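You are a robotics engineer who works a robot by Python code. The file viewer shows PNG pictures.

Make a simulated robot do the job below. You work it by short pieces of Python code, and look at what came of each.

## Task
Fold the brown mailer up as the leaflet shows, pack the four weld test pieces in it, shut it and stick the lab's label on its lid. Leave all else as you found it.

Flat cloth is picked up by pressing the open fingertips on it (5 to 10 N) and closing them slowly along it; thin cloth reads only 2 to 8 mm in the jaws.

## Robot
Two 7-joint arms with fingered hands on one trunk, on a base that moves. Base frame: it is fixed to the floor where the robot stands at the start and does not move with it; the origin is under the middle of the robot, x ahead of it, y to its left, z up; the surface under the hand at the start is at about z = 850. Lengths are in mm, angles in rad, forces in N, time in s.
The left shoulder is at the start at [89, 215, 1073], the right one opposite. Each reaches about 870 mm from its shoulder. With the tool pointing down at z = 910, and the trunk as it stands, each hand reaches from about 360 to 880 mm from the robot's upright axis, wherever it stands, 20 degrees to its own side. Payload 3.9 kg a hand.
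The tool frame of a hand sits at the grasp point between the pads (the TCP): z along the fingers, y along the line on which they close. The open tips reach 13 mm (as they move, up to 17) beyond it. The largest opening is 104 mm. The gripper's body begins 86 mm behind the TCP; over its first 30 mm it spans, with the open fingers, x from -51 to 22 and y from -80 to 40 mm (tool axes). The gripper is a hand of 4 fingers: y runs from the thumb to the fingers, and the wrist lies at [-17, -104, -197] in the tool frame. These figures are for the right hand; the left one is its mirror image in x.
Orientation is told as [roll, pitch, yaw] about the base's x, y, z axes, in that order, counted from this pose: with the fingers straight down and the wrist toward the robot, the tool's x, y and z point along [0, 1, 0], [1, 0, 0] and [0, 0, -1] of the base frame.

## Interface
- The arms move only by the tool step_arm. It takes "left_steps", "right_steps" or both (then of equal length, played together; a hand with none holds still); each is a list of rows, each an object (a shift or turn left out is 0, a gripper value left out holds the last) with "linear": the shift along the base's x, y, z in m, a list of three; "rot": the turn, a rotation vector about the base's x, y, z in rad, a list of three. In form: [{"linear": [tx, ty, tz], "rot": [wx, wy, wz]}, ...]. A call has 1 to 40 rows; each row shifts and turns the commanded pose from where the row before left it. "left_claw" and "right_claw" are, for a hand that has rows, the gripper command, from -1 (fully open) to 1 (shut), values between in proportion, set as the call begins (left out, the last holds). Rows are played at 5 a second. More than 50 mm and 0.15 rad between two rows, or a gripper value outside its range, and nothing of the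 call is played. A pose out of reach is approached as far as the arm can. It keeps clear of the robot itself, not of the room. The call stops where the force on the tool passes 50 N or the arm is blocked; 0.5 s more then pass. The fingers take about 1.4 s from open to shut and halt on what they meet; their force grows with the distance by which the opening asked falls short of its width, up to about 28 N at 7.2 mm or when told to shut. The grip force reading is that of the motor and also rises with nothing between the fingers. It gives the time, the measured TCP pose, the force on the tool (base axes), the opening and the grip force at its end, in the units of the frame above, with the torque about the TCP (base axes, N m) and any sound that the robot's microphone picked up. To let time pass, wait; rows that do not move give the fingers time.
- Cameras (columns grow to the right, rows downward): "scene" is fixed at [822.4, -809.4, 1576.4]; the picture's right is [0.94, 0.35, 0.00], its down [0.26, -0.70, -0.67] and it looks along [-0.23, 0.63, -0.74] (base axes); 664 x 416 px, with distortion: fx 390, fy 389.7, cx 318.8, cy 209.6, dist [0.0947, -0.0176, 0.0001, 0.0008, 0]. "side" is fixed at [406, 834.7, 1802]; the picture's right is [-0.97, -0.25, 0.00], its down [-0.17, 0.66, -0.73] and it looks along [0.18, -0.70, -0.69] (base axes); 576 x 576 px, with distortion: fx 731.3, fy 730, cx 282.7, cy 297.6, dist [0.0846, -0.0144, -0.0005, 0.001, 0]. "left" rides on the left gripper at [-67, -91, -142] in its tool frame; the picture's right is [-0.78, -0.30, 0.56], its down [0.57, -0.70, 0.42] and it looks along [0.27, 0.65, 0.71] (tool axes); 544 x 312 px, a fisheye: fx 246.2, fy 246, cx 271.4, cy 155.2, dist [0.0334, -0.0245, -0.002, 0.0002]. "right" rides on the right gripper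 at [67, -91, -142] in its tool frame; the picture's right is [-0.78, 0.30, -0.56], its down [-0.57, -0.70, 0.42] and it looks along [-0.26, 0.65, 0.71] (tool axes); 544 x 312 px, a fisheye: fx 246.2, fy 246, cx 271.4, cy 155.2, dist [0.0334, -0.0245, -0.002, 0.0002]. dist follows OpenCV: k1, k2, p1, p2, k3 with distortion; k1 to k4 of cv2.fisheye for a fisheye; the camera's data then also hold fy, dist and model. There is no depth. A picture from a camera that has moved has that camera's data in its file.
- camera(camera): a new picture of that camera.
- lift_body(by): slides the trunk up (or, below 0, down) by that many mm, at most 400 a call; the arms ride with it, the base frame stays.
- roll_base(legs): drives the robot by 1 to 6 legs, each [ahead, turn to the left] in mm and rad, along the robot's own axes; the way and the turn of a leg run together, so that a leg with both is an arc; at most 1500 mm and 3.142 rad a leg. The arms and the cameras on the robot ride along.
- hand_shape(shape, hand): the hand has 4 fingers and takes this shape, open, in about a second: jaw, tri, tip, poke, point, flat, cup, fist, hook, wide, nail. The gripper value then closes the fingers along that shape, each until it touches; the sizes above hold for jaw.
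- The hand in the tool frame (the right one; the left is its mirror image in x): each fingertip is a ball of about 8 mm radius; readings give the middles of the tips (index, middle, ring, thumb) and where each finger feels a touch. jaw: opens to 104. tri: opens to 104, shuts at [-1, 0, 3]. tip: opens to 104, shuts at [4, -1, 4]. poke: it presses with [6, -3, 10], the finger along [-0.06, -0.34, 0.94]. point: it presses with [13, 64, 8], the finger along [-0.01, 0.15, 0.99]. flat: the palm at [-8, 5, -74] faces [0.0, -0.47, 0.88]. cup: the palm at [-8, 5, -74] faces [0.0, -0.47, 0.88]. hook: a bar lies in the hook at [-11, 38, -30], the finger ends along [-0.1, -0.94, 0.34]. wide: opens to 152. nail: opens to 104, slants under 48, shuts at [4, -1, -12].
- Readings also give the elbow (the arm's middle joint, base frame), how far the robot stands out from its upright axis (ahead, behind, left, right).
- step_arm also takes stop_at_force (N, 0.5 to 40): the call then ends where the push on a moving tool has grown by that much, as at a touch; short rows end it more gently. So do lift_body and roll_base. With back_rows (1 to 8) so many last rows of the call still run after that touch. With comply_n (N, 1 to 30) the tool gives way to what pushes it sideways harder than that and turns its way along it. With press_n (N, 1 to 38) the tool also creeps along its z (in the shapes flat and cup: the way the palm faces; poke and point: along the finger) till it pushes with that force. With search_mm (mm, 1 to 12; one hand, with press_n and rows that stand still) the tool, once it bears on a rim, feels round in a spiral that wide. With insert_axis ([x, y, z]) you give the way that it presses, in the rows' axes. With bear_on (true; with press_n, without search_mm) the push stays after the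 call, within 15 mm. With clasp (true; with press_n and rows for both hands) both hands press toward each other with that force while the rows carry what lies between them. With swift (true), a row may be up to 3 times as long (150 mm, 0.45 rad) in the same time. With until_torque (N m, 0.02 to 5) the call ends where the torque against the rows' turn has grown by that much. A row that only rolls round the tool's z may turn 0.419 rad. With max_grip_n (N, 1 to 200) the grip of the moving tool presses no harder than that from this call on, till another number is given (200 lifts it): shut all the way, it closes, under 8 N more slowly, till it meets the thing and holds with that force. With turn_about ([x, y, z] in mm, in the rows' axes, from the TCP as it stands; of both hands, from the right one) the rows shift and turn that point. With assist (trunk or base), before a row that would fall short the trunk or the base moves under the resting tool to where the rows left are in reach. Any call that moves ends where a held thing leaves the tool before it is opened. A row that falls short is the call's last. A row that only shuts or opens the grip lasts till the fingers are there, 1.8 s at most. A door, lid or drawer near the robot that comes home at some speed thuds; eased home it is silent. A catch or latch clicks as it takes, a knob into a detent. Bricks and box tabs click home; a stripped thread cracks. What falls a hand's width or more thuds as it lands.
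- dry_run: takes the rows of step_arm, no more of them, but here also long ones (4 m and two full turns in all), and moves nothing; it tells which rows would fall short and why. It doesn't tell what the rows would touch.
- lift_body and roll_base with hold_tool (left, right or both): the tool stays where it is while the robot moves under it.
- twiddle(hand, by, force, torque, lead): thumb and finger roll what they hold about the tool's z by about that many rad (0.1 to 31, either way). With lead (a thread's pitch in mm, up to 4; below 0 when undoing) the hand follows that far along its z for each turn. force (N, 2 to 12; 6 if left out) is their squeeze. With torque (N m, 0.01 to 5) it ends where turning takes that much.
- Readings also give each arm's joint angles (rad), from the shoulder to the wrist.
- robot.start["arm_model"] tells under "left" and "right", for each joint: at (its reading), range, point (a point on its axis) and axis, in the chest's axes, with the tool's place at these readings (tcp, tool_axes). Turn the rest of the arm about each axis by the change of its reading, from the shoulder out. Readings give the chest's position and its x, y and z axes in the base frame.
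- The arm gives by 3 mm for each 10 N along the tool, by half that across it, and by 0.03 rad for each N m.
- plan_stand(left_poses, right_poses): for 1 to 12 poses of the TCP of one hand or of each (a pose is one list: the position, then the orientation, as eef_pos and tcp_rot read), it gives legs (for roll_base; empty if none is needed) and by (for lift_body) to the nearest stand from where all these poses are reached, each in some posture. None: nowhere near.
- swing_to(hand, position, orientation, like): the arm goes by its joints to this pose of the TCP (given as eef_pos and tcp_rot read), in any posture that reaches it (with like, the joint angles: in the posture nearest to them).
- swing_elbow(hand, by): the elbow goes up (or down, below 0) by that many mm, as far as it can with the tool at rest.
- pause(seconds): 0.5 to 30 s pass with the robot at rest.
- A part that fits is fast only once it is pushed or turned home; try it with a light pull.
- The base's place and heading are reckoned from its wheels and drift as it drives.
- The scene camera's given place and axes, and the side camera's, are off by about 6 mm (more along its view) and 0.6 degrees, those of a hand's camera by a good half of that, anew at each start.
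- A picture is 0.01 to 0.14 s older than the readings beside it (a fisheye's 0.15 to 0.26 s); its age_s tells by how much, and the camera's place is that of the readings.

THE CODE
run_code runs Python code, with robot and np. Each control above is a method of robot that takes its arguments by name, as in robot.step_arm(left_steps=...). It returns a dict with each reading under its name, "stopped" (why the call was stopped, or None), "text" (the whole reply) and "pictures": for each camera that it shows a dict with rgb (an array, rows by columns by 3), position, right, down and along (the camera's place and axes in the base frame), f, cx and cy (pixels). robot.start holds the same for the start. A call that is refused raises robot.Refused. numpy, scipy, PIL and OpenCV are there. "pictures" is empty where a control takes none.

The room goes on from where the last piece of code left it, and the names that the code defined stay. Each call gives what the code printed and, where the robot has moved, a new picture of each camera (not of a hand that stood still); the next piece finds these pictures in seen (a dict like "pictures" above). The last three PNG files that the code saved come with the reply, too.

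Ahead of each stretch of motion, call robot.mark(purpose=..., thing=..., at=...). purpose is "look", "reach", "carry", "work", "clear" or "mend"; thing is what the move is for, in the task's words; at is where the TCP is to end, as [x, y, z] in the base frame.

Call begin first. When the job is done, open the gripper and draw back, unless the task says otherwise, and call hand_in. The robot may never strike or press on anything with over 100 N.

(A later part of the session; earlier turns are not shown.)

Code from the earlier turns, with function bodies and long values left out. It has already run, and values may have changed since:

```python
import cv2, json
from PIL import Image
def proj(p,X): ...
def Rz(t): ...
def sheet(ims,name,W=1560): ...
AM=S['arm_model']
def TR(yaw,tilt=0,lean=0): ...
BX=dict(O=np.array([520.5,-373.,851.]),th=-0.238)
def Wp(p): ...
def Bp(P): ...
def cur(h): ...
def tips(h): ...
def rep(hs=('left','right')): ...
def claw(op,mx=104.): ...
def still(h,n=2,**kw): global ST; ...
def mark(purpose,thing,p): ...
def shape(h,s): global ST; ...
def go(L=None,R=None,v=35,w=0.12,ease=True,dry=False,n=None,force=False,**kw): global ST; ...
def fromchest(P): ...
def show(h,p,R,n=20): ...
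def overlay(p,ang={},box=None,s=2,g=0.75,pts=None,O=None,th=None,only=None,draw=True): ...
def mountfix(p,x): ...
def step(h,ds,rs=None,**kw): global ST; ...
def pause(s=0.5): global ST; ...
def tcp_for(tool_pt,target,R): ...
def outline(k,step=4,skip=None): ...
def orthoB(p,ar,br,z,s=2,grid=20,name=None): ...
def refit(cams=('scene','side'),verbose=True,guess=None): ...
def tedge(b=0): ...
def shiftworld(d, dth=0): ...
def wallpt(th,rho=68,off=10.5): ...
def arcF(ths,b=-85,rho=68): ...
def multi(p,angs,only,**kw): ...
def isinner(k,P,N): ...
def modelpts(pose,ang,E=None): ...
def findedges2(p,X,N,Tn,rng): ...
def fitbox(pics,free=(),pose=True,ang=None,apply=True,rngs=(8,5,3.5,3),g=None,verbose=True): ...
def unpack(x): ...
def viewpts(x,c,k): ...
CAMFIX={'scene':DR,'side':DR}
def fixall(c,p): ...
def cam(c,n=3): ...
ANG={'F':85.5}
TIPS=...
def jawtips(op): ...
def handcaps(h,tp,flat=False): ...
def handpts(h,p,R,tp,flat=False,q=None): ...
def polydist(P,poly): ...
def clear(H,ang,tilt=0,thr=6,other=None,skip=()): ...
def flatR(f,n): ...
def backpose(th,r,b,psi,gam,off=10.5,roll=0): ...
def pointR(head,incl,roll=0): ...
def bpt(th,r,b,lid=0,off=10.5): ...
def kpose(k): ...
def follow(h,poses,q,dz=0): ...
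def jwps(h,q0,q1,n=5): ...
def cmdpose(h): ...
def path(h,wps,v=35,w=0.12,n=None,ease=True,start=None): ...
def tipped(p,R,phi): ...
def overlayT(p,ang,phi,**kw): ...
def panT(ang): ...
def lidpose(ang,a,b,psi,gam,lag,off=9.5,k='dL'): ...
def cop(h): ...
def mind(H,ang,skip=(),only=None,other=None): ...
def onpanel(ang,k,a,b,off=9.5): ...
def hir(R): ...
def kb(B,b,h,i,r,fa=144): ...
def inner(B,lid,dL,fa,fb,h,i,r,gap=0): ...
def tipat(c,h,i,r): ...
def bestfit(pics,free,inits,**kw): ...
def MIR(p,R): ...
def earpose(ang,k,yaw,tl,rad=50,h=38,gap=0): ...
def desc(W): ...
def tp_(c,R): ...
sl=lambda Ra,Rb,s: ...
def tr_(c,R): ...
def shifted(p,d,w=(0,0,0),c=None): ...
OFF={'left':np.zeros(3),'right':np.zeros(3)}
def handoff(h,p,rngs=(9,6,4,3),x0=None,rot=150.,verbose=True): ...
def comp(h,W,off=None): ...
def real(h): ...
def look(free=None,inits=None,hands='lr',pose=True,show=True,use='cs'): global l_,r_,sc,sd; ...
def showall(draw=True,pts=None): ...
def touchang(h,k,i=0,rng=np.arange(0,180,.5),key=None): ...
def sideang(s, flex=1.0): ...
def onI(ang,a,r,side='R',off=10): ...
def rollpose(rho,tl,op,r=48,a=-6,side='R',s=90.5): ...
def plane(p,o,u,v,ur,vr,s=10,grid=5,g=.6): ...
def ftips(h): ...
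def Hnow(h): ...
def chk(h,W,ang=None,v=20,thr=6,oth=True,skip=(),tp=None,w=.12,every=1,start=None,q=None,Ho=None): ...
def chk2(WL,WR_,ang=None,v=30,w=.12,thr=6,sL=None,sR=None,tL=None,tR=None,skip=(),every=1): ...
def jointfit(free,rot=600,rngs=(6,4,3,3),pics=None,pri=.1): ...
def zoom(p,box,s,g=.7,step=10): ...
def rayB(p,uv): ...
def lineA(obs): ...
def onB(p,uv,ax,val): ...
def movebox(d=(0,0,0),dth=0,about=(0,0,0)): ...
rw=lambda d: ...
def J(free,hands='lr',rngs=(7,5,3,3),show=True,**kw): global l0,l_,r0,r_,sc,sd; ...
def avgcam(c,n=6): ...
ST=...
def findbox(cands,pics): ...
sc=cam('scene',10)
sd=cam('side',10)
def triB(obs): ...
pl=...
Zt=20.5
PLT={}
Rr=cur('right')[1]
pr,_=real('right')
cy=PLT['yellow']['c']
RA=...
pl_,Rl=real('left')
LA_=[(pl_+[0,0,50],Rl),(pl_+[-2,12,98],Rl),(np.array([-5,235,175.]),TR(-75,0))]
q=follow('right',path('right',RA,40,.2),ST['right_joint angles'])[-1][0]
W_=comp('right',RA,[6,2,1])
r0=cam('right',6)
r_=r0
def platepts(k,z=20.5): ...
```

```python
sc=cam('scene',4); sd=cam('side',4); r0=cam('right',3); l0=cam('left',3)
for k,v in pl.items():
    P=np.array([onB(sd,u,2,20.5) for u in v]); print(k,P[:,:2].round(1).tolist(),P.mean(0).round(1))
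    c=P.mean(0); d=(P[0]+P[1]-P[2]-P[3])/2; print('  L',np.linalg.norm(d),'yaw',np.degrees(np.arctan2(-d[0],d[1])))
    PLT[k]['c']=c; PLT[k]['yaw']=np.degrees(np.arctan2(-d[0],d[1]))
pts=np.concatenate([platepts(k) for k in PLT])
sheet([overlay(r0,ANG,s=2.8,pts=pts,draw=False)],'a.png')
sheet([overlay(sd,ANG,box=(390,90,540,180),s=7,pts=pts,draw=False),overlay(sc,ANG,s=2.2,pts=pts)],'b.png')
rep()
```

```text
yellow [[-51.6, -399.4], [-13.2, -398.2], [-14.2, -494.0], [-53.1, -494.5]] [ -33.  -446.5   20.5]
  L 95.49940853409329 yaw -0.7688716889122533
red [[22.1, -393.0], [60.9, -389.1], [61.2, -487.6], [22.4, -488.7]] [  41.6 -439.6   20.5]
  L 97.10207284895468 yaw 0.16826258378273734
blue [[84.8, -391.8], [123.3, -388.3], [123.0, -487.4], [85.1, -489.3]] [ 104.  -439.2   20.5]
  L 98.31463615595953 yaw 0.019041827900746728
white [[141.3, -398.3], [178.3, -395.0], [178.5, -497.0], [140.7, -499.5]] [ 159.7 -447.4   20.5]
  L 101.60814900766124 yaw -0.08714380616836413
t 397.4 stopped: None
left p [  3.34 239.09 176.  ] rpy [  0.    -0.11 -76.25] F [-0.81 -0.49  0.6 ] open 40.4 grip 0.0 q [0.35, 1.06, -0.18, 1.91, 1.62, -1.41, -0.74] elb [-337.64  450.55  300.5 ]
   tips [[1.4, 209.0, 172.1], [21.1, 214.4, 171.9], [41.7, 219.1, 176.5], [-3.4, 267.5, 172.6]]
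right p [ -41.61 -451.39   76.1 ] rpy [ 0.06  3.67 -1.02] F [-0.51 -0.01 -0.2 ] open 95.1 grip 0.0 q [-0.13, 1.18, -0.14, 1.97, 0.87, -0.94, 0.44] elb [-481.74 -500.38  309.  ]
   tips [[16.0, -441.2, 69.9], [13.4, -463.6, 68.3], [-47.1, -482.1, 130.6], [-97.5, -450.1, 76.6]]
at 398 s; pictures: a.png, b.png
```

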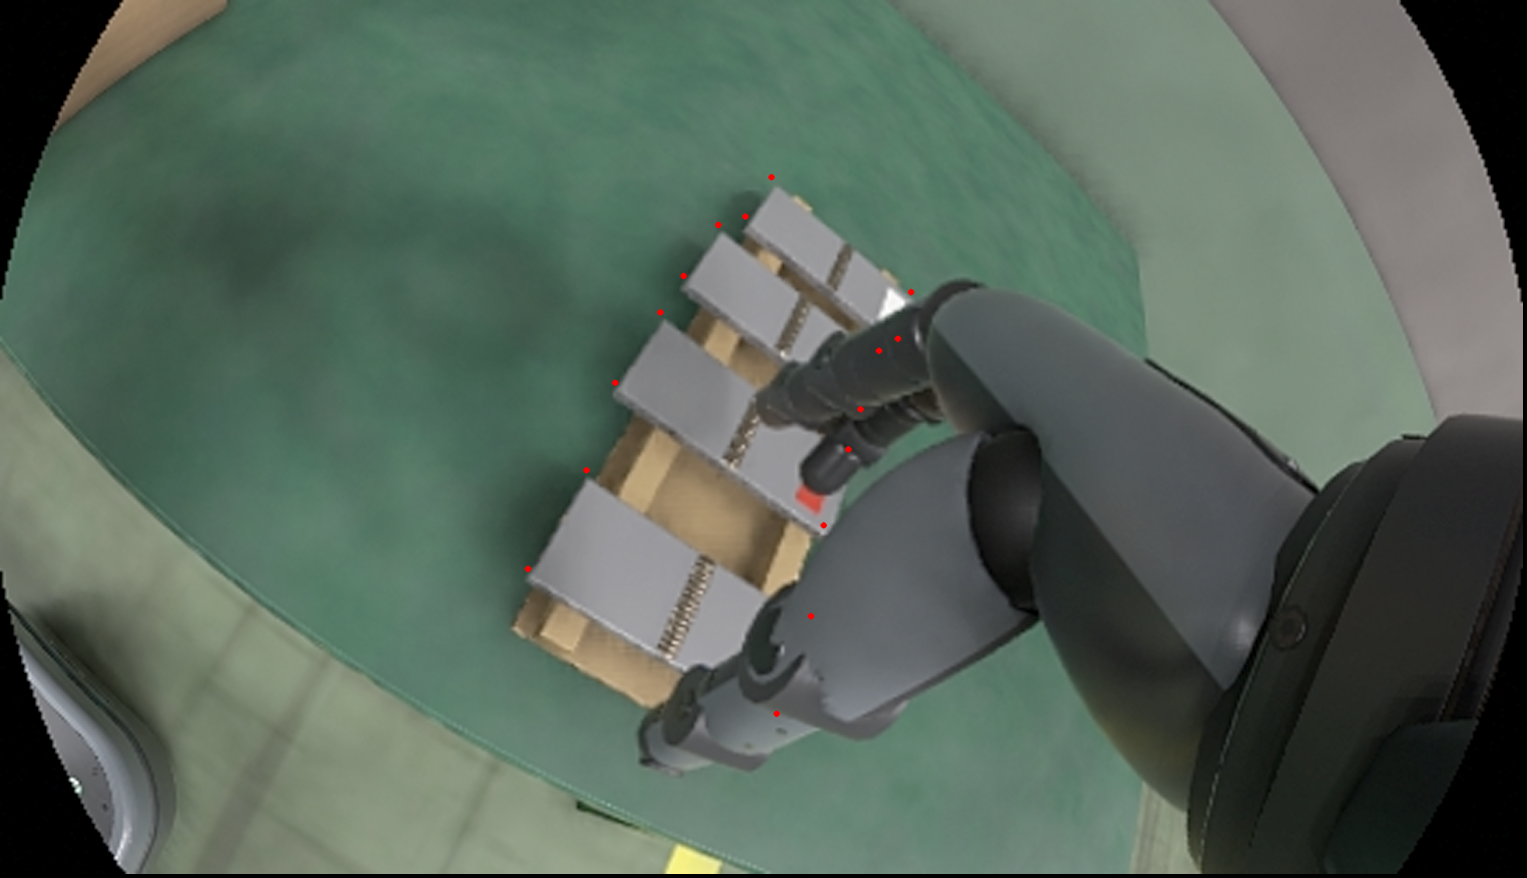

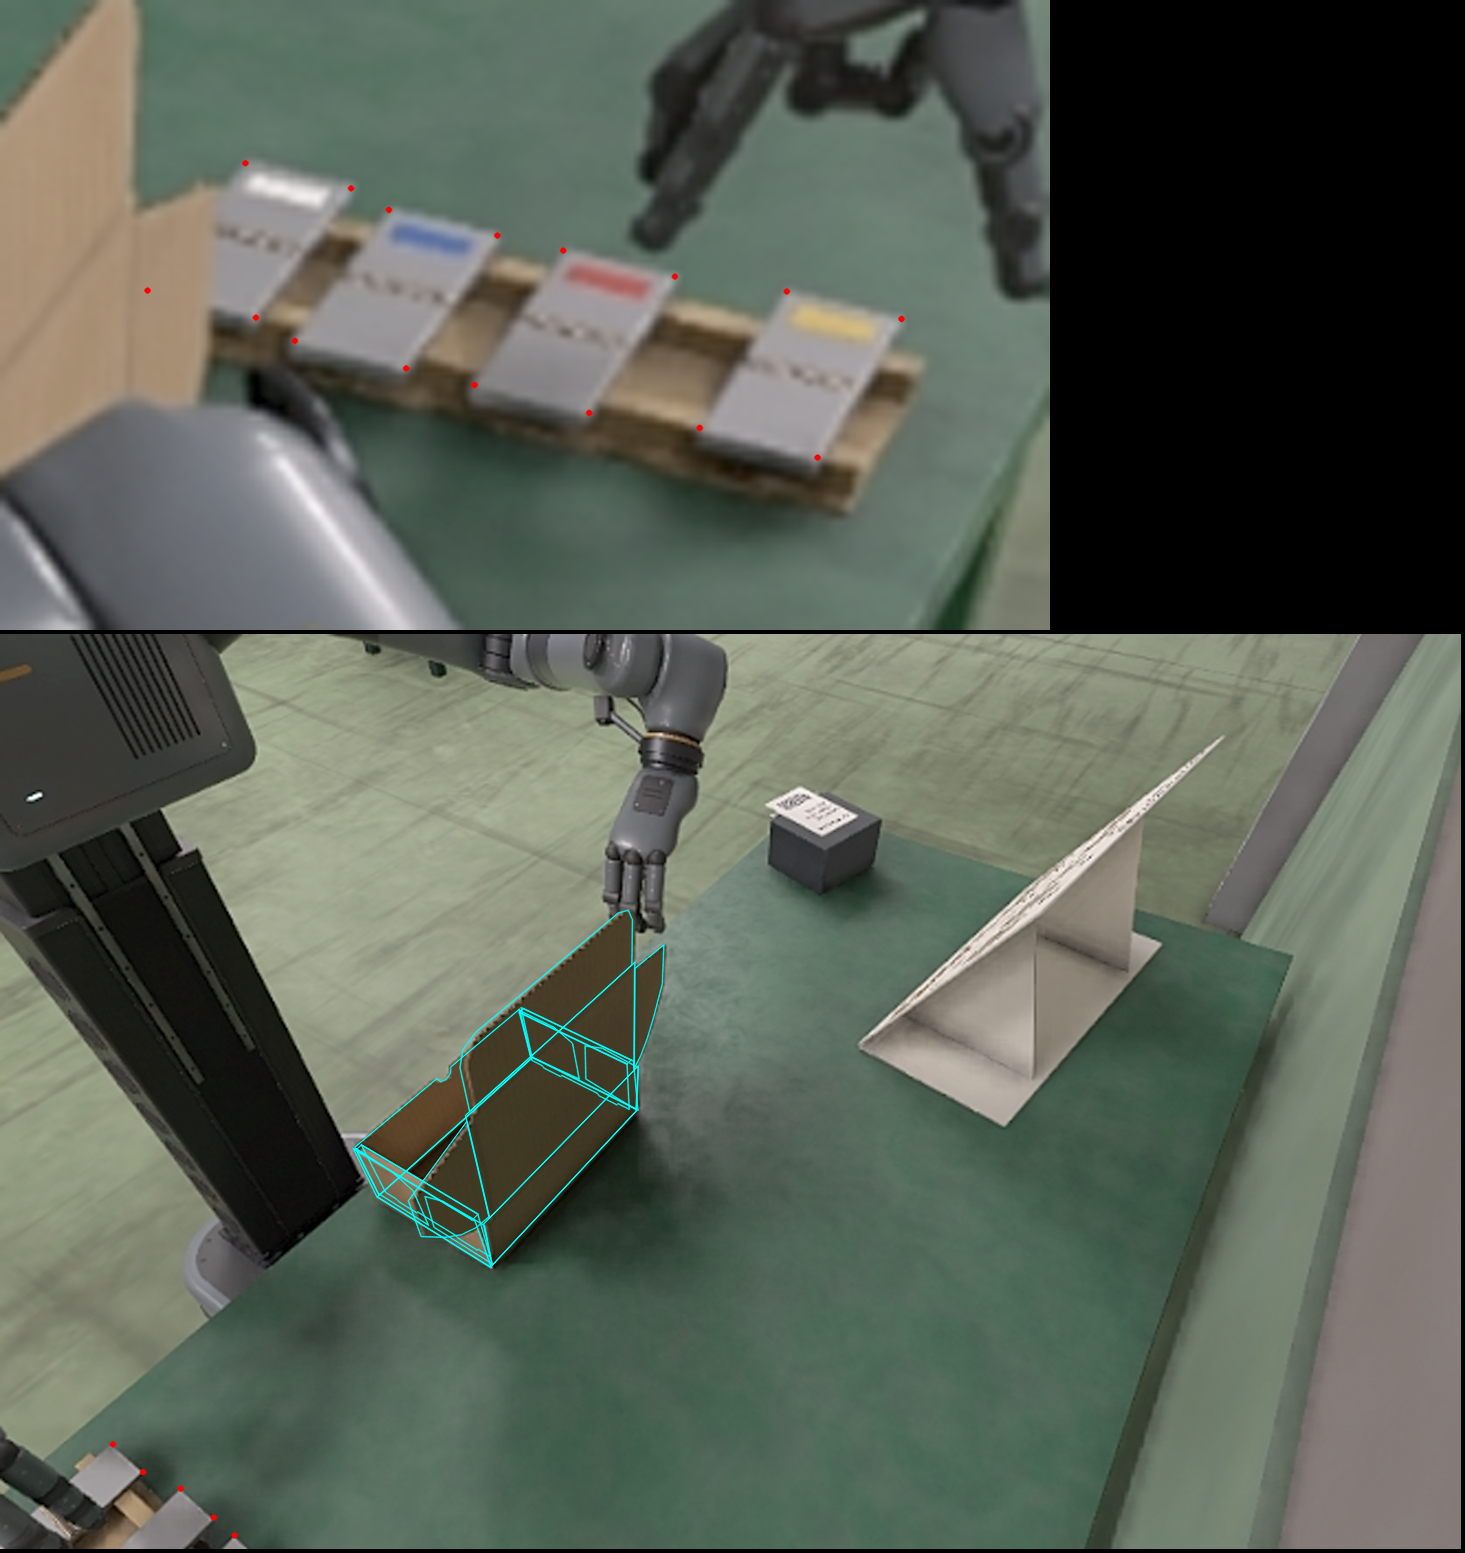

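```python
hc={'yellow':[(528,579),(589,480)],'red':[(615,392),(665,320)],'blue':[(683,284),(723,234)],'white':[(745,229),(778,187)]}
for k,v in hc.items():
    for z in (17,20.5):
        P=np.array([onB(r0,(np.array(u)+.5)/2.8-.5,2,z) for u in v]); print(k,z,P[:,:2].round(1).tolist(),'diff',(platepts(k)[:2]-P)[:,:2].round(1).tolist(), np.linalg.norm(P[0]-P[1]).round(1))
print(onB(r0,(np.array((825,531))+.5)/2.8-.5,2,20.5), platepts('red')[3])
sheet([zoom(r0,(170,100,330,265),7)],'a.png')
```

```text
yellow 17 [[-53.5, -400.3], [-13.6, -401.7]] diff [[1.7, 2.1], [0.8, 3.0]] 39.9
yellow 20.5 [[-54.6, -399.9], [-15.4, -401.3]] diff [[2.7, 1.7], [2.5, 2.5]] 39.2
red 17 [[21.1, -393.8], [62.2, -395.2]] diff [[0.9, 2.2], [-1.2, 3.7]] 41.2
red 20.5 [[18.7, -393.6], [59.2, -394.9]] diff [[3.3, 1.9], [1.8, 3.4]] 40.5
blue 17 [[83.9, -393.4], [124.5, -395.9]] diff [[0.6, 2.2], [-1.0, 4.7]] 40.7
blue 20.5 [[80.5, -393.1], [120.4, -395.6]] diff [[4.0, 1.9], [3.1, 4.3]] 40.0
white 17 [[137.0, -403.2], [181.0, -405.8]] diff [[3.3, 3.8], [-1.7, 6.4]] 44.1
white 20.5 [[132.7, -402.7], [175.9, -405.3]] diff [[7.6, 3.3], [3.3, 5.9]] 43.3
[  20.41 -489.28   20.5 ] [  22.28 -487.66   20.5 ]
at 398 s; pictures: a.png
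```

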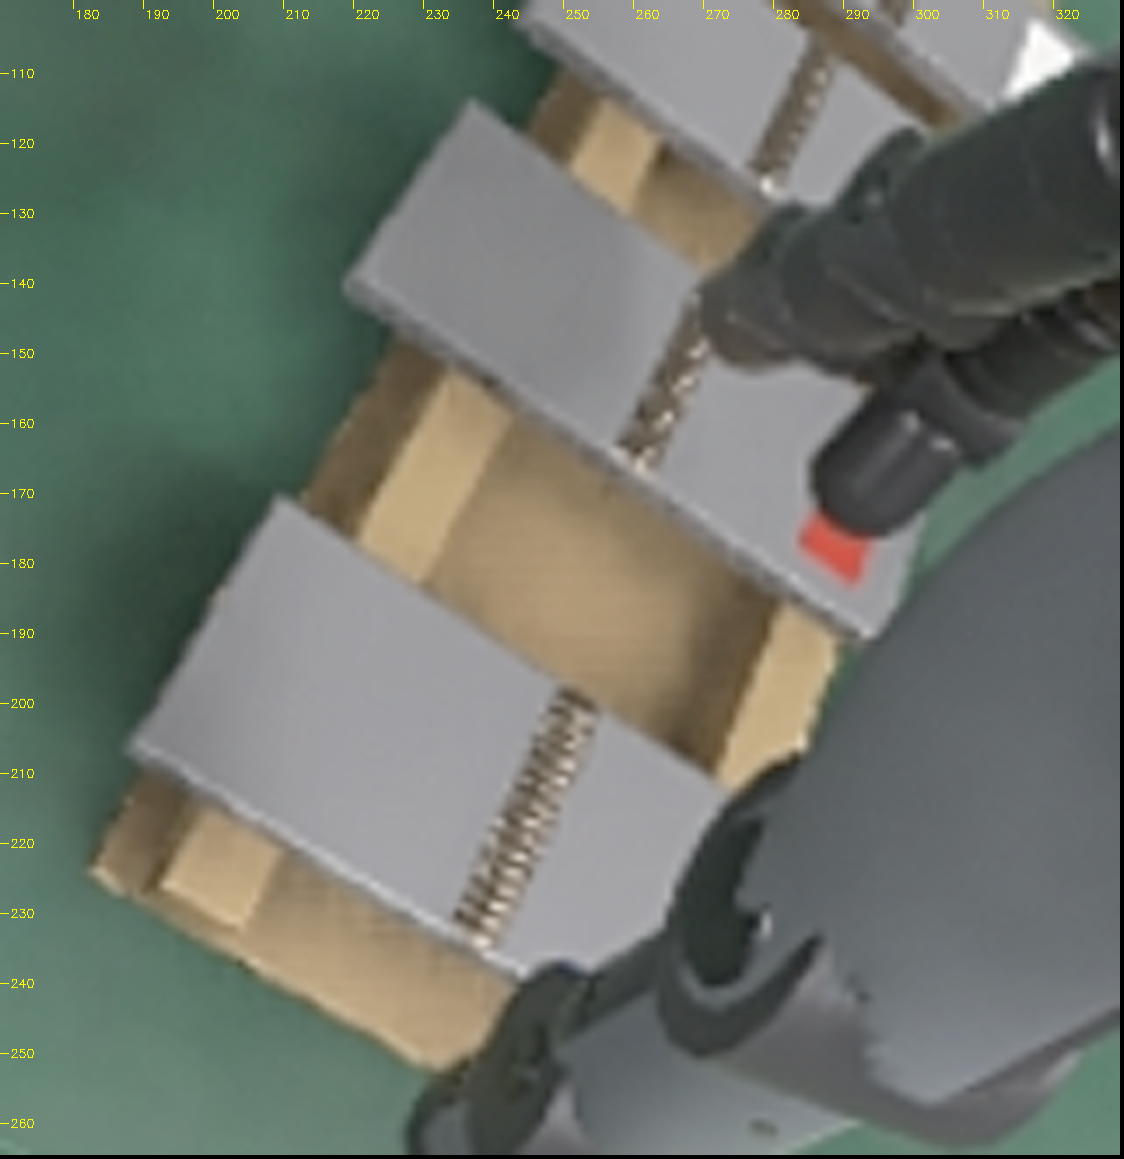

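```python
for u in [(236.5,232),(252,199),(259.5,164.5),(278.5,125.5),(189,205.5),(209.5,170.5),(244,238),(273,212.5),(219.5,139.7),(237,114),(294,189.5)]:
    print(u,onB(r0,u,2,21).round(1))
T=tips('right')
sheet([overlay(r0,ANG,box=(170,100,330,290),s=6,pts=T,draw=False)],'a.png')
print(TIPS)
```

```text
(236.5, 232) [ -52.5 -447.8   21. ]
(252, 199) [ -16.5 -448.9   21. ]
(259.5, 164.5) [  21.2 -441.5   21. ]
(278.5, 125.5) [  82.1 -442.8   21. ]
(189, 205.5) [ -53.7 -400.    21. ]
(209.5, 170.5) [ -15.4 -400.6   21. ]
(244, 238) [ -54.1 -456.6   21. ]
(273, 212.5) [ -17.  -474.6   21. ]
(219.5, 139.7) [  18.5 -393.7   21. ]
(237, 114) [  58.6 -394.7   21. ]
(294, 189.5) [  19.6 -488.7   21. ]
{'jaw': [[12, 59, 3], [-11, 60, 4], [-35, 60, 0], [0, -60, 1]], 'jaw0': [[7, 8, 4], [-11, 8, 4], [-30, 8, 0], [0, -9, 3]], 'flat': [[16.3, 95.2, -24.9], [-11.1, 104.7, -18.9], [-39.3, 97.5, -23.7], [42.3, 56.4, -47.0]], 'nail': [[9.9, 34.7, -5.6], [-10.4, -2.4, -44.8], [-30.4, -6.7, -54.2], [0.4, -38, -6]], 'point': [[12.5, 63.1, -0.5], [-11.1, -6.9, -56.2], [-29.8, -9.7, -60.9], [18.4, 30.1, -25.3]]}
at 398 s; pictures: a.png
```

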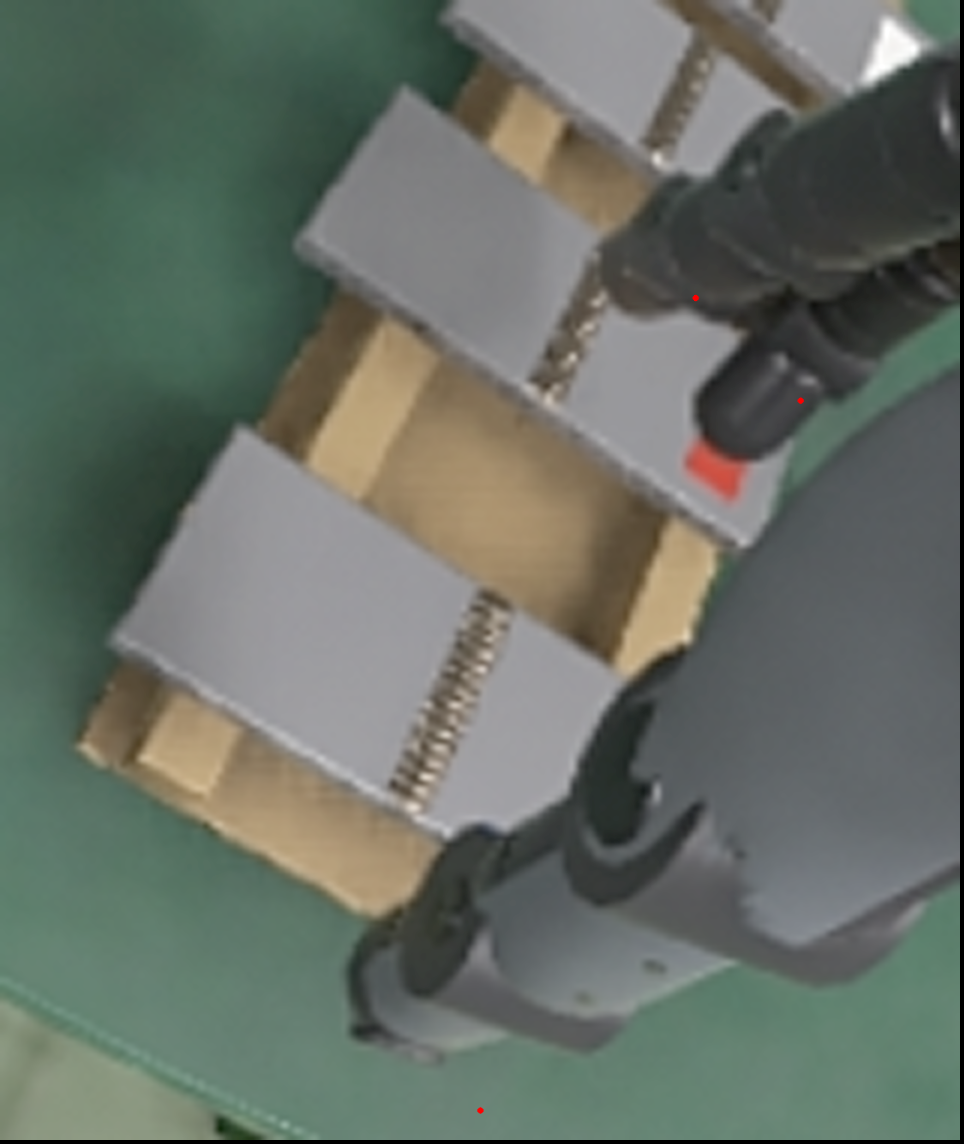

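```python
o=robot.camera(camera='right'); print(o['text'][:1500]); print([k for k in o])
print(Bp(r0['position']), cur('right')[0]+cur('right')[1]@np.array([67,-91,-142.]))
print(ST['text'])
```

```text
taken
['stopped', 'text', 'taken', 'pictures']
[-116.19 -376.87  221.29] [-122.14 -383.09  223.7 ]
clock: 397.4
left_eef_pos: [486.7, -96.8, 1026.2]
left_tcp_rot: [0.0, -0.002, -1.553]
left_ft_force: [-0.9, -0.3, 0.6]
left_torque: [0.02, 0.01, -0.01]
left_opening: 40.4
left_grip_force: 0.0
left_shape: jaw
left_fingertips: [[-9.0, 28.8, 4.0], [11.4, 28.2, 4.2], [32.5, 28.5, -0.4], [0.2, -29.2, 3.3]]
left_joint angles: [0.351, 1.059, -0.18, 1.911, 1.62, -1.41, -0.74]
left_elbow: [200.7, 184.6, 1150.7]
right_eef_pos: [290.7, -760.4, 926.3]
right_tcp_rot: [0.001, 0.064, -0.24]
right_ft_force: [-0.5, 0.1, -0.2]
right_torque: [0.02, -0.01, 0.02]
right_opening: 95.1
right_grip_force: 0.0
right_shape: tri
right_fingertips: [[11.2, 57.7, 2.5], [-11.2, 55.6, 4.2], [-30.7, -8.4, -54.1], [0.3, -55.8, 3.1]]
right_joint angles: [-0.134, 1.183, -0.14, 1.969, 0.873, -0.944, 0.443]
right_elbow: [-149.4, -711.2, 1159.2]
trunk travel left (down, up): [-726.0, 214.0]
robot x, y, heading: [-89.7, -219.3, -0.266]
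stands out: [589.0, 242.0, 544.0, 565.0]
chest position: [-89.5, -217.2, 1273.3]
chest axes: [[0.9651, -0.2619, -0.0002], [0.2619, 0.9651, 0.0], [0.0001, -0.0001, 1.0]]
at 398 s; pictures: none, as the robot has not moved
```

```python
raw=avgcam('right',3); print(Bp(raw['position']))
sheet([overlay(raw,ANG,box=(170,100,330,290),s=5,pts=tips('right'),draw=False)],'a.png')
```

```text
MF {'left': array([ 0.74,  4.56,  3.39, -0.  ,  0.  , -0.01]), 'right': array([-3.11, -6.21,  2.62,  0.  ,  0.  , -0.  ]), 'scene': array([ 0.55, -5.85,  8.19, -0.  ,  0.  , -0.01]), 'side': array([ 1.04, -2.4 ,  5.2 ,  0.  ,  0.01, -0.  ])}
p [  8. -32.  15.]
c [ 159.7  -447.44   20.5 ]
[-121.35 -382.06  222.6 ]
at 398 s; pictures: a.png
```

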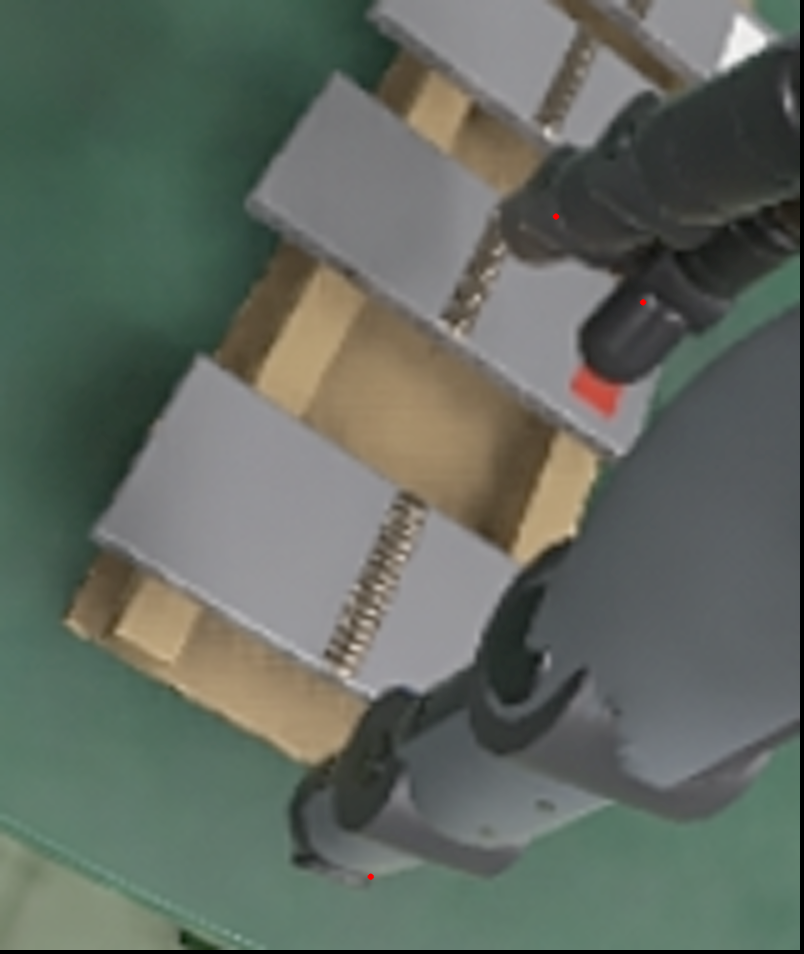

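```python
def circ(p,box,s,C,r=8,col=(255,0,0),im=None):
    im=zoom(p,box,s) if im is None else im
    for c in C:
        cp=Bp(p['position']); d=c-cp; d/=np.linalg.norm(d); e1=np.cross(d,[0,0,1.]); e1/=np.linalg.norm(e1); e2=np.cross(d,e1)
        X=np.array([c+r*(np.cos(t)*e1+np.sin(t)*e2) for t in np.linspace(0,2*np.pi,25)])
        uv=(proj(p,np.array([Wp(x) for x in X]))-box[:2]+.5)*s-.5
        cv2.polylines(im,[(uv*16).astype(np.int32)],True,col,1,cv2.LINE_AA,4)
    return im
T=tips('right')[[0,1,3]]
sheet([circ(sd,(465,85,555,145),9,T),circ(sc,(0,360,100,416),7,T),circ(raw,(210,120,320,290),5,T),circ(r0,(210,120,320,290),5,T)],'a.png')
```

```text
at 398 s; pictures: a.png
```

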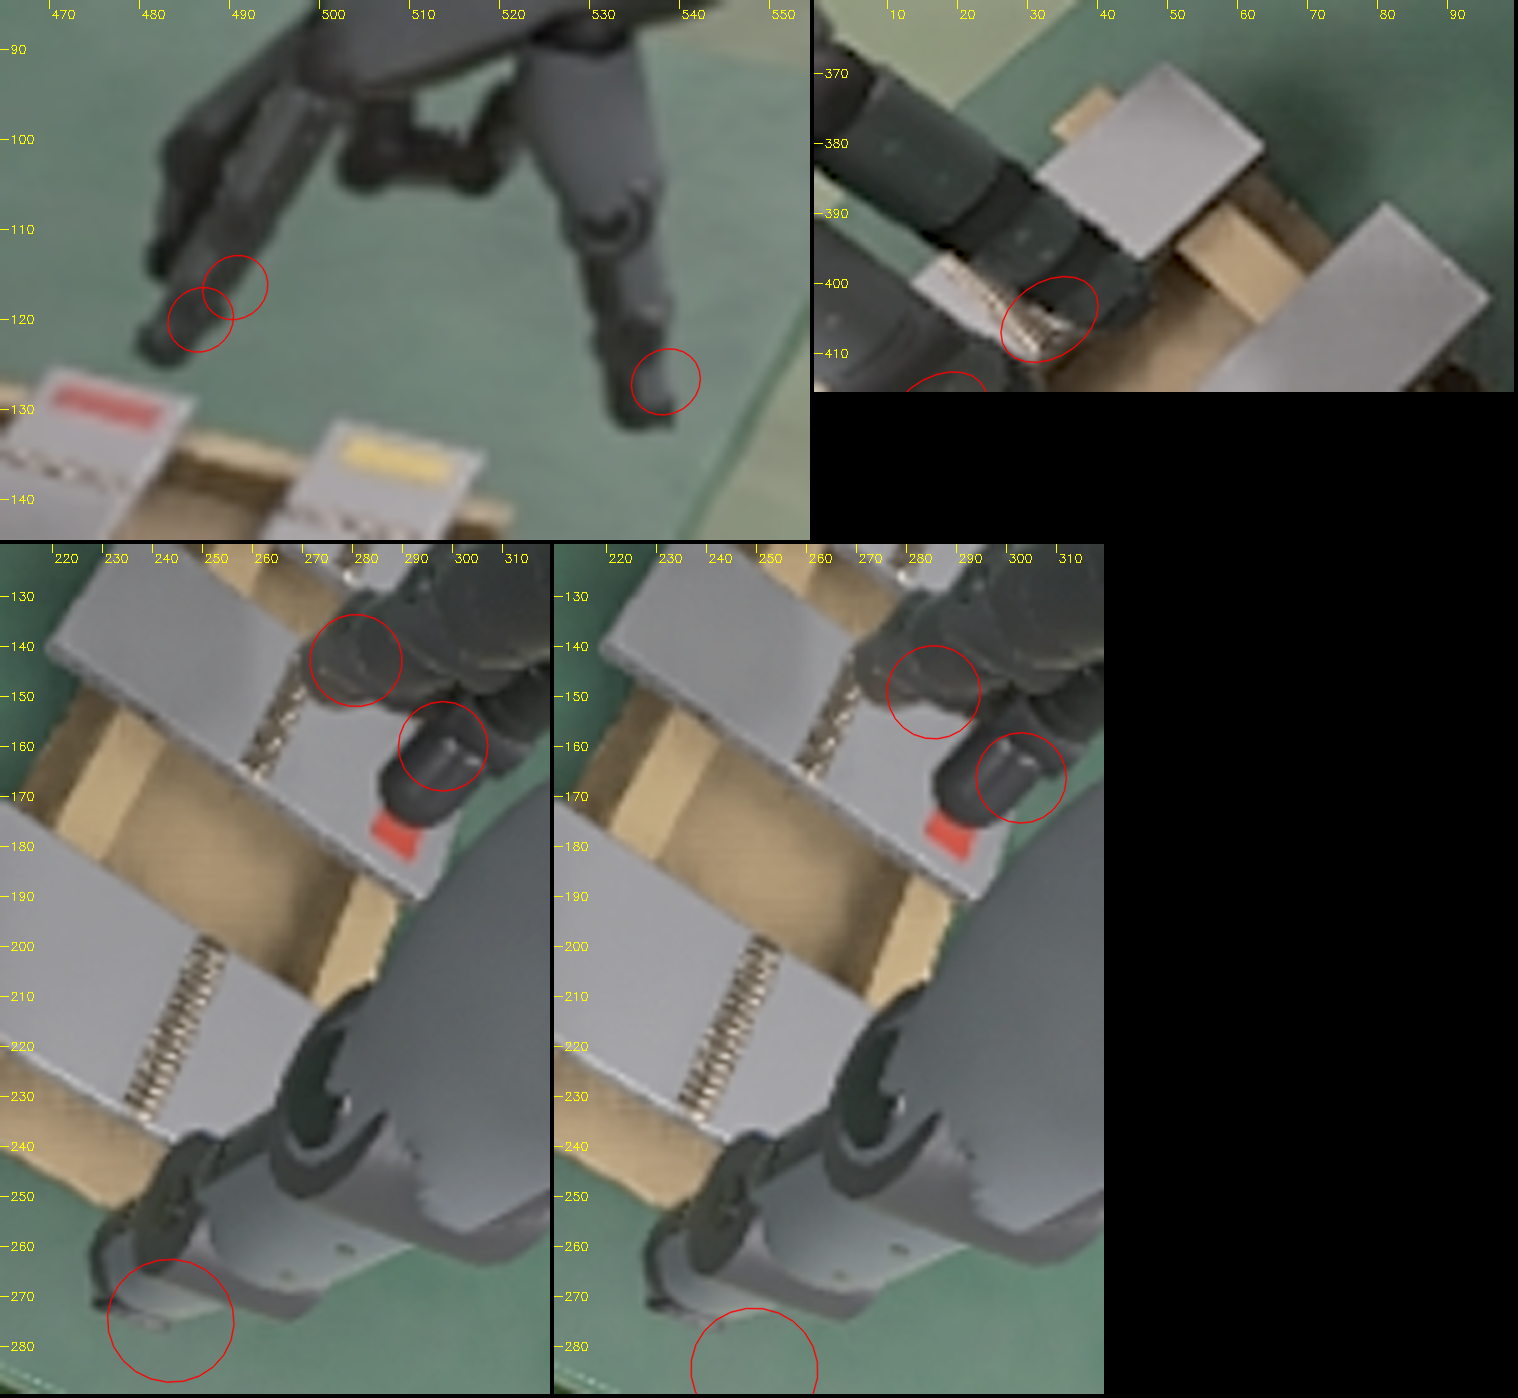

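```python
print(CAMFIX.keys())
for u in [(229.5,182.5),(241,159),(221,176.5),(272,211),(279.5,186),(289,192)]: print(u,onB(raw,u,2,14.5).round(1))
for u in [(236.5,232),(252,199),(189,205.5),(209.5,170.5),(244,238),(273,212.5)]: print(u,onB(raw,u,2,21).round(1))
PLW={k:(Wp(v['c']),v['yaw']+np.degrees(BX['th'])) for k,v in PLT.items()}
g=np.array([-40.5,-453,20.5])
mark('reach','yellow weld test piece',g)
go(R=[(g+[0,0,22],TR(0)),(g,TR(0))],v=8,right_claw=claw(58),stop_at_force=4)
rep(['right'])
r0=cam('right',3); raw=avgcam('right',3); sd=cam('side',4)
T=tips('right')[[0,1,3]]
sheet([circ(raw,(130,110,340,300),4.5,T),circ(sd,(465,105,555,165),7,T)],'a.png')
```

```text
dict_keys(['scene', 'side'])
(229.5, 182.5) [ -14.5 -429.8   14.5]
(241, 159) [  15.4 -429.3   14.5]
(221, 176.5) [ -14.1 -419.7   14.5]
(272, 211) [ -16.1 -482.7   14.5]
(279.5, 186) [  14.5 -480.7   14.5]
(289, 192) [  14.9 -494.2   14.5]
(236.5, 232) [ -56.2 -454.2   21. ]
(252, 199) [ -19.7 -455.2   21. ]
(189, 205.5) [ -57.5 -405.9   21. ]
(209.5, 170.5) [ -18.8 -406.4   21. ]
(244, 238) [ -57.7 -463.    21. ]
(273, 212.5) [ -20.2 -481.2   21. ]
t 400.5 stopped: None
right p [ -38.75 -454.54   20.  ] rpy [-0.17  0.52  0.01] F [ 0.64 -0.57 -0.5 ] open 58.2 grip 0.1 q [-0.15, 1.08, -0.22, 1.87, 0.75, -0.79, 0.4] elb [-488.86 -483.84  279.7 ]
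   tips [[-3.3, -444.5, 15.2], [-1.5, -465.9, 15.5], [-45.6, -485.0, 74.7], [-76.8, -454.9, 17.7]]
  > right joints allow a turn about the tool's z of: [3.491, -3.316]
at 401 s; pictures: scene, right, side, a.png
```

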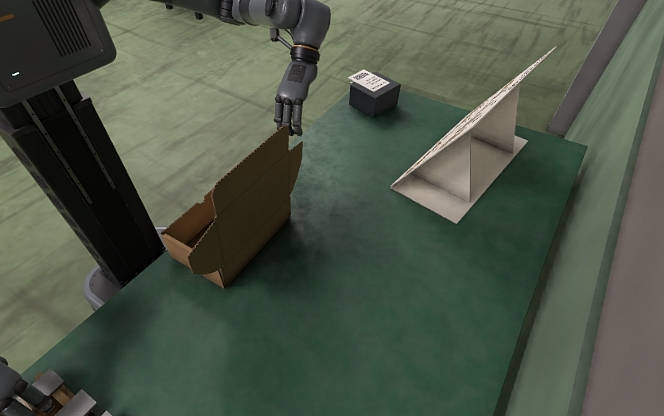

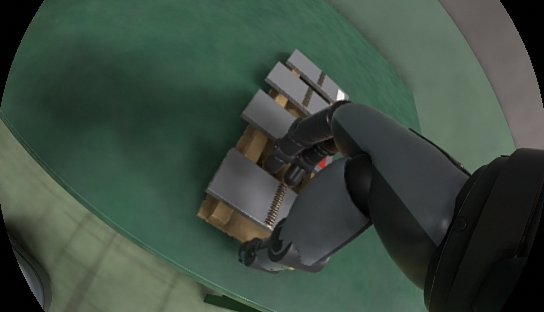

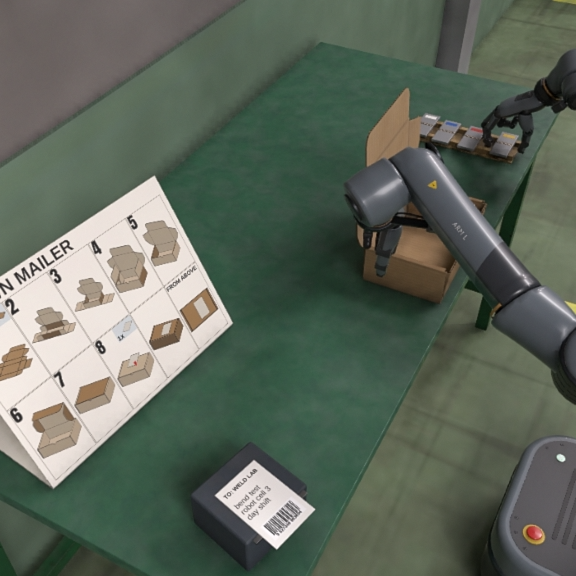

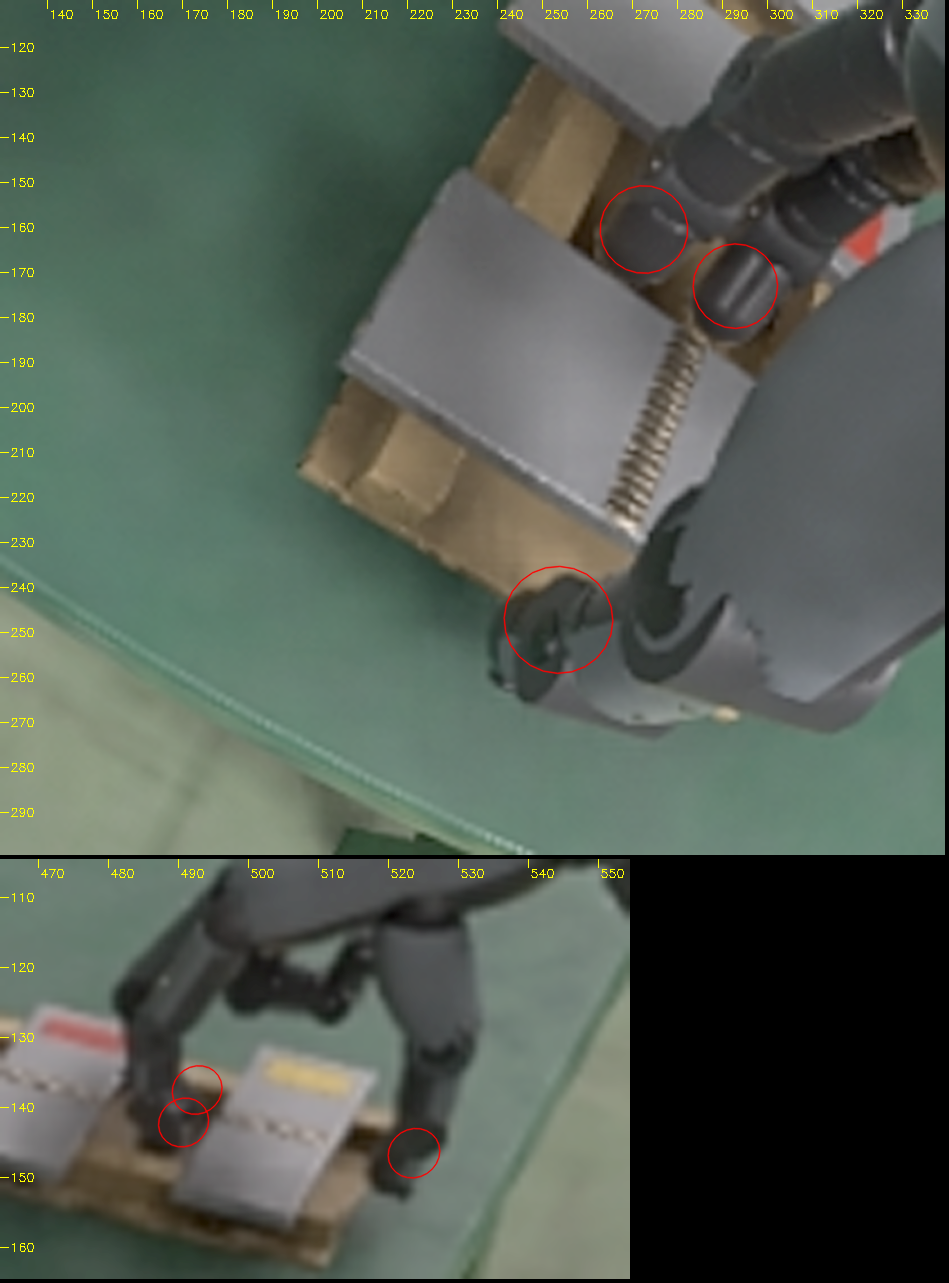

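```python
for u in [(206.5,189),(231,147),(271,227.5),(297,194),(268,224),(282,184)]: print(u,onB(raw,u,2,20.5).round(1))
mark('work','yellow weld test piece',cur('right')[0])
still('right',1,right_claw=1.0,max_grip_n=18)
rep(['right']); print([l for l in ST['text'].split('\n') if 'touch' in l or 'fingertips' in l])
raw=avgcam('right',3)
T=tips('right')[[0,1,3]]
sheet([circ(raw,(130,110,340,300),4.5,T)],'a.png')
```

```text
(206.5, 189) [ -60.2 -408.4   20.5]
(231, 147) [ -21.2 -408.5   20.5]
(271, 227.5) [ -58.7 -460.6   20.5]
(297, 194) [ -21.2 -472.7   20.5]
(268, 224) [ -57.5 -457.5   20.5]
(282, 184) [ -21.7 -457.2   20.5]
t 402.4 stopped: None
right p [ -38.87 -454.46   20.  ] rpy [-0.17  0.4   0.01] F [ 0.63 -0.06 -0.9 ] open 34.0 grip 17.9 q [-0.15, 1.08, -0.22, 1.87, 0.75, -0.79, 0.4] elb [-488.86 -483.84  279.7 ]
   tips [[-14.3, -445.5, 16.3], [-13.6, -465.6, 15.5], [-46.1, -484.0, 79.7], [-64.4, -454.8, 16.7]]
  > left_mean force: [0.07, -0.23, -0.2]
  > right_mean force: [0.09, -0.18, 0.21]
  > right_touch: [[8.5, 20.4, 3.9], [-11.5, 20.5, 4.2], -, [0.1, -20.7, 3.2]]
  > right joints allow a turn about the tool's z of: [3.491, -3.316]
['left_fingertips: [[-9.0, 28.8, 4.0], [11.4, 28.2, 4.2], [32.5, 28.5, -0.4], [0.2, -29.2, 3.3]]', 'right_fingertips: [[9.0, 24.6, 3.5], [-11.1, 25.3, 4.4], [-29.7, -7.7, -59.6], [-0.3, -25.5, 3.5]]', 'right_touch: [[8.5, 20.4, 3.9], [-11.5, 20.5, 4.2], -, [0.1, -20.7, 3.2]]']
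at 402 s; pictures: scene, right, side, a.png
```

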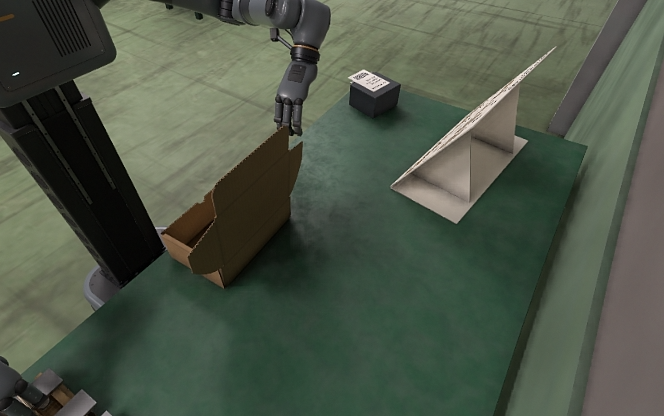

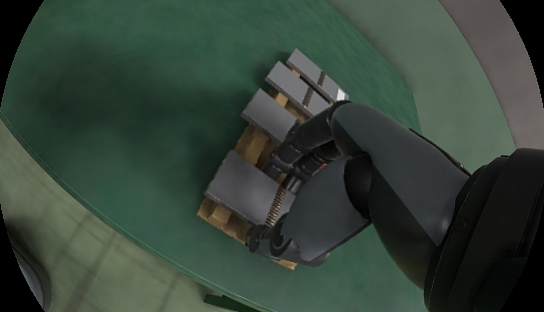

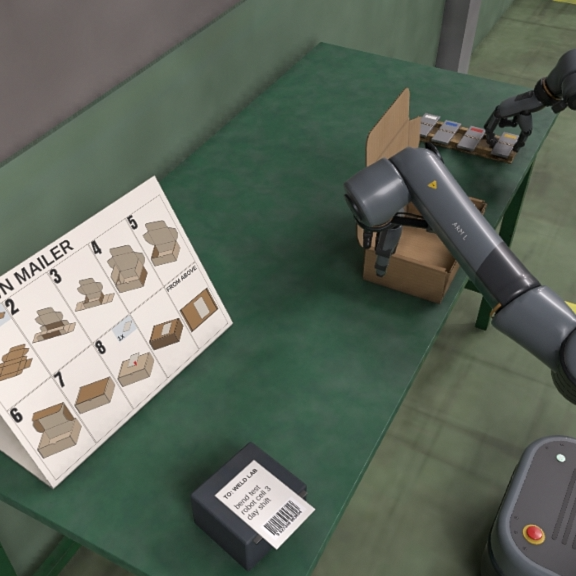

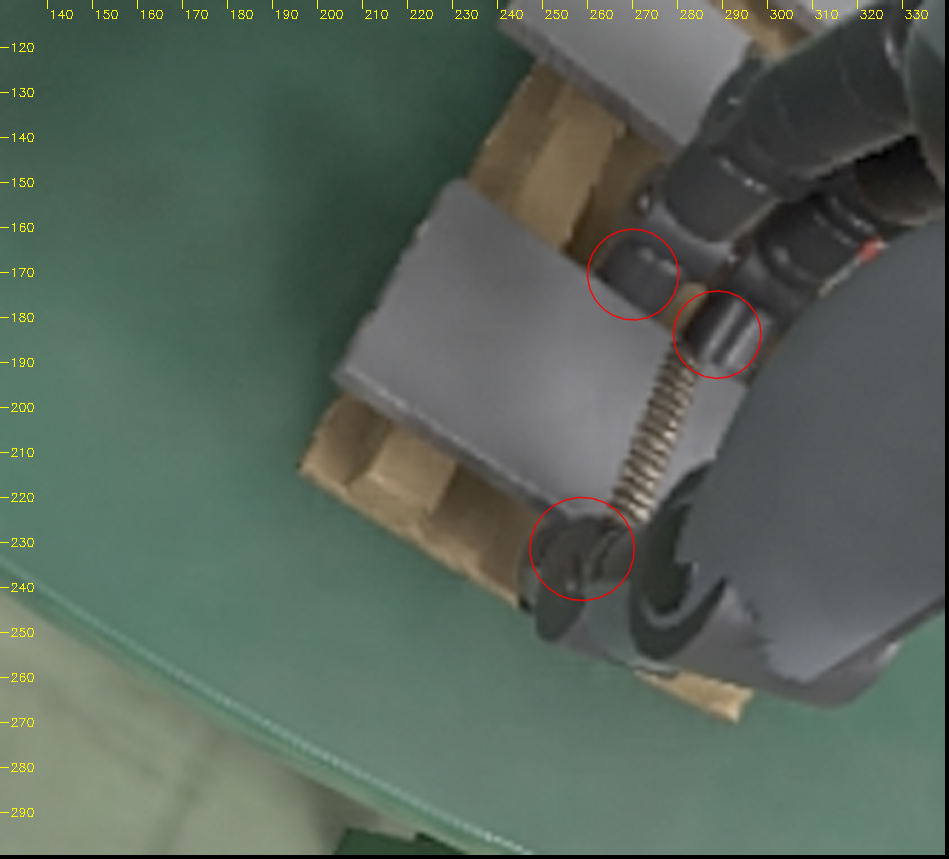

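```python
OFF['right']=np.array([8.,6.,0.])
def carryW(p0,bt,zt=28):
    return [(p0+[0,0,30],TR(0)),(np.array([p0[0]*.7-8,p0[1]+55,100]),TR(20)),(np.array([-8.,-230,125]),TR(62)),(np.array([4.,min(-70,bt-45),122]),TR(90)),(np.array([8.,bt,88]),TR(90)),(np.array([8.,bt,zt]),TR(90))]
W=carryW(real('right')[0],32)
q=chk('right',W,v=35,thr=15)
```

```text
0 [ -31. -448.   20.] e 0.0 [-0.11  1.06 -0.24  1.85  0.74 -0.8   0.41] {'middle/table': 6.5, 'index/table': 7.3, 'thumb/table': 7.2}
1 [ -31. -448.   29.] e 0.0 [-0.12  1.08 -0.22  1.87  0.75 -0.82  0.41] {}
2 [ -31. -448.   49.] e 0.0 [-0.13  1.11 -0.19  1.91  0.78 -0.84  0.42] {}
3 [ -31. -442.   68.] e 0.0 [-0.13  1.17 -0.16  1.95  0.9  -0.84  0.31] {}
4 [ -30. -425.   84.] e 0.0 [-0.12  1.21 -0.15  1.99  1.   -0.85  0.22] {}
5 [ -30. -404.   96.] e 0.0 [-0.09  1.23 -0.15  2.02  1.07 -0.87  0.14] {}
6 [ -29. -385.  103.] e 0.0 [-0.05  1.24 -0.17  2.04  1.15 -0.88  0.05] {}
7 [ -27. -365.  108.] e 0.0 [-0.01  1.24 -0.19  2.05  1.21 -0.91 -0.04] {}
8 [ -25. -344.  113.] e 0.0 [ 0.06  1.23 -0.23  2.05  1.26 -0.94 -0.12] {}
9 [ -21. -322.  117.] e 0.0 [ 0.12  1.21 -0.27  2.05  1.31 -0.98 -0.2 ] {}
10 [ -17. -299.  121.] e 0.0 [ 0.2   1.17 -0.31  2.04  1.34 -1.02 -0.28] {}
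11 [ -14. -275.  123.] e 0.0 [ 0.27  1.14 -0.36  2.02  1.37 -1.07 -0.34] {}
12 [ -10. -250.  125.] e 0.0 [ 0.34  1.09 -0.41  2.    1.4  -1.11 -0.41] {}
13 [  -7. -225.  125.] e 0.0 [ 0.41  1.04 -0.46  1.98  1.41 -1.15 -0.47] {}
14 [  -5. -197.  125.] e 0.0 [ 0.48  0.99 -0.51  1.96  1.42 -1.18 -0.51] {}
15 [  -3. -168.  125.] e 0.0 [ 0.54  0.92 -0.56  1.93  1.42 -1.22 -0.55] {}
16 [  -0. -138.  124.] e 0.0 [ 0.61  0.86 -0.61  1.89  1.43 -1.24 -0.59] {}
17 [   2. -107.  123.] e 0.0 [ 0.67  0.79 -0.66  1.84  1.43 -1.27 -0.64] {}
18 [  4. -77. 122.] e 0.0 [ 0.73  0.71 -0.71  1.78  1.44 -1.3  -0.69] {}
19 [  5. -46. 120.] e 0.0 [ 0.77  0.64 -0.75  1.74  1.41 -1.29 -0.67] {}
20 [  7.  -9. 112.] e 0.0 [ 0.81  0.56 -0.8   1.69  1.36 -1.26 -0.63] {}
21 [  8.  21. 101.] e 0.0 [ 0.84  0.49 -0.85  1.63  1.32 -1.23 -0.61] {}
22 [ 8. 32. 87.] e 0.0 [ 0.84  0.45 -0.87  1.59  1.3  -1.2  -0.62] {}
23 [ 8. 32. 62.] e 0.0 [ 0.82  0.44 -0.89  1.54  1.29 -1.17 -0.66] {}
24 [ 8. 32. 38.] e 0.0 [ 0.8   0.42 -0.91  1.5   1.28 -1.13 -0.7 ] {}
25 [ 8. 32. 28.] e 0.0 [ 0.79  0.41 -0.92  1.47  1.27 -1.12 -0.71] {'middle/table': 14.6, 'middle/base': 12.6, 'index/base': 13.5, 'thumb/base': 13.0}
at 402 s; pictures: none, as the robot has not moved
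```

```python
mark('carry','yellow weld test piece',np.array([8,32,14.])-OFF['right'])
go(R=comp('right',W),v=35)
rep(['right'])
raw=avgcam('right',3); r0=cam('right',3); sd=cam('side',4); sc=cam('scene',4)
o0=OFF['right'].copy(); rr=handoff('right',raw)
sheet([overlay(rr,ANG,s=2.8)],'a.png')
```

```text
t 408.0 stopped: None
right p [-0.97 26.72 27.6 ] rpy [ 0.23 -0.23 90.02] F [ 0.6   0.96 -1.6 ] open 33.6 grip 18.3 q [0.77, 0.44, -0.93, 1.52, 1.27, -1.11, -0.7] elb [-246.9  -316.41  247.9 ]
   tips [[-10.0, 51.3, 24.2], [10.1, 52.0, 23.3], [29.9, 21.4, 90.8], [-0.7, 1.2, 24.0]]
  > right_touch: [[8.8, 20.5, 4.3], [-10.6, 19.9, 4.2], -, [0.3, -20.0, 3.5]]
  > right joints allow a turn about the tool's z of: [2.269, -1.222]
right real-read [ 5.7 -4.2  5.5] [-0.    0.08 -0.56] med 0.14 48
at 408 s; pictures: scene, right, side, a.png
```

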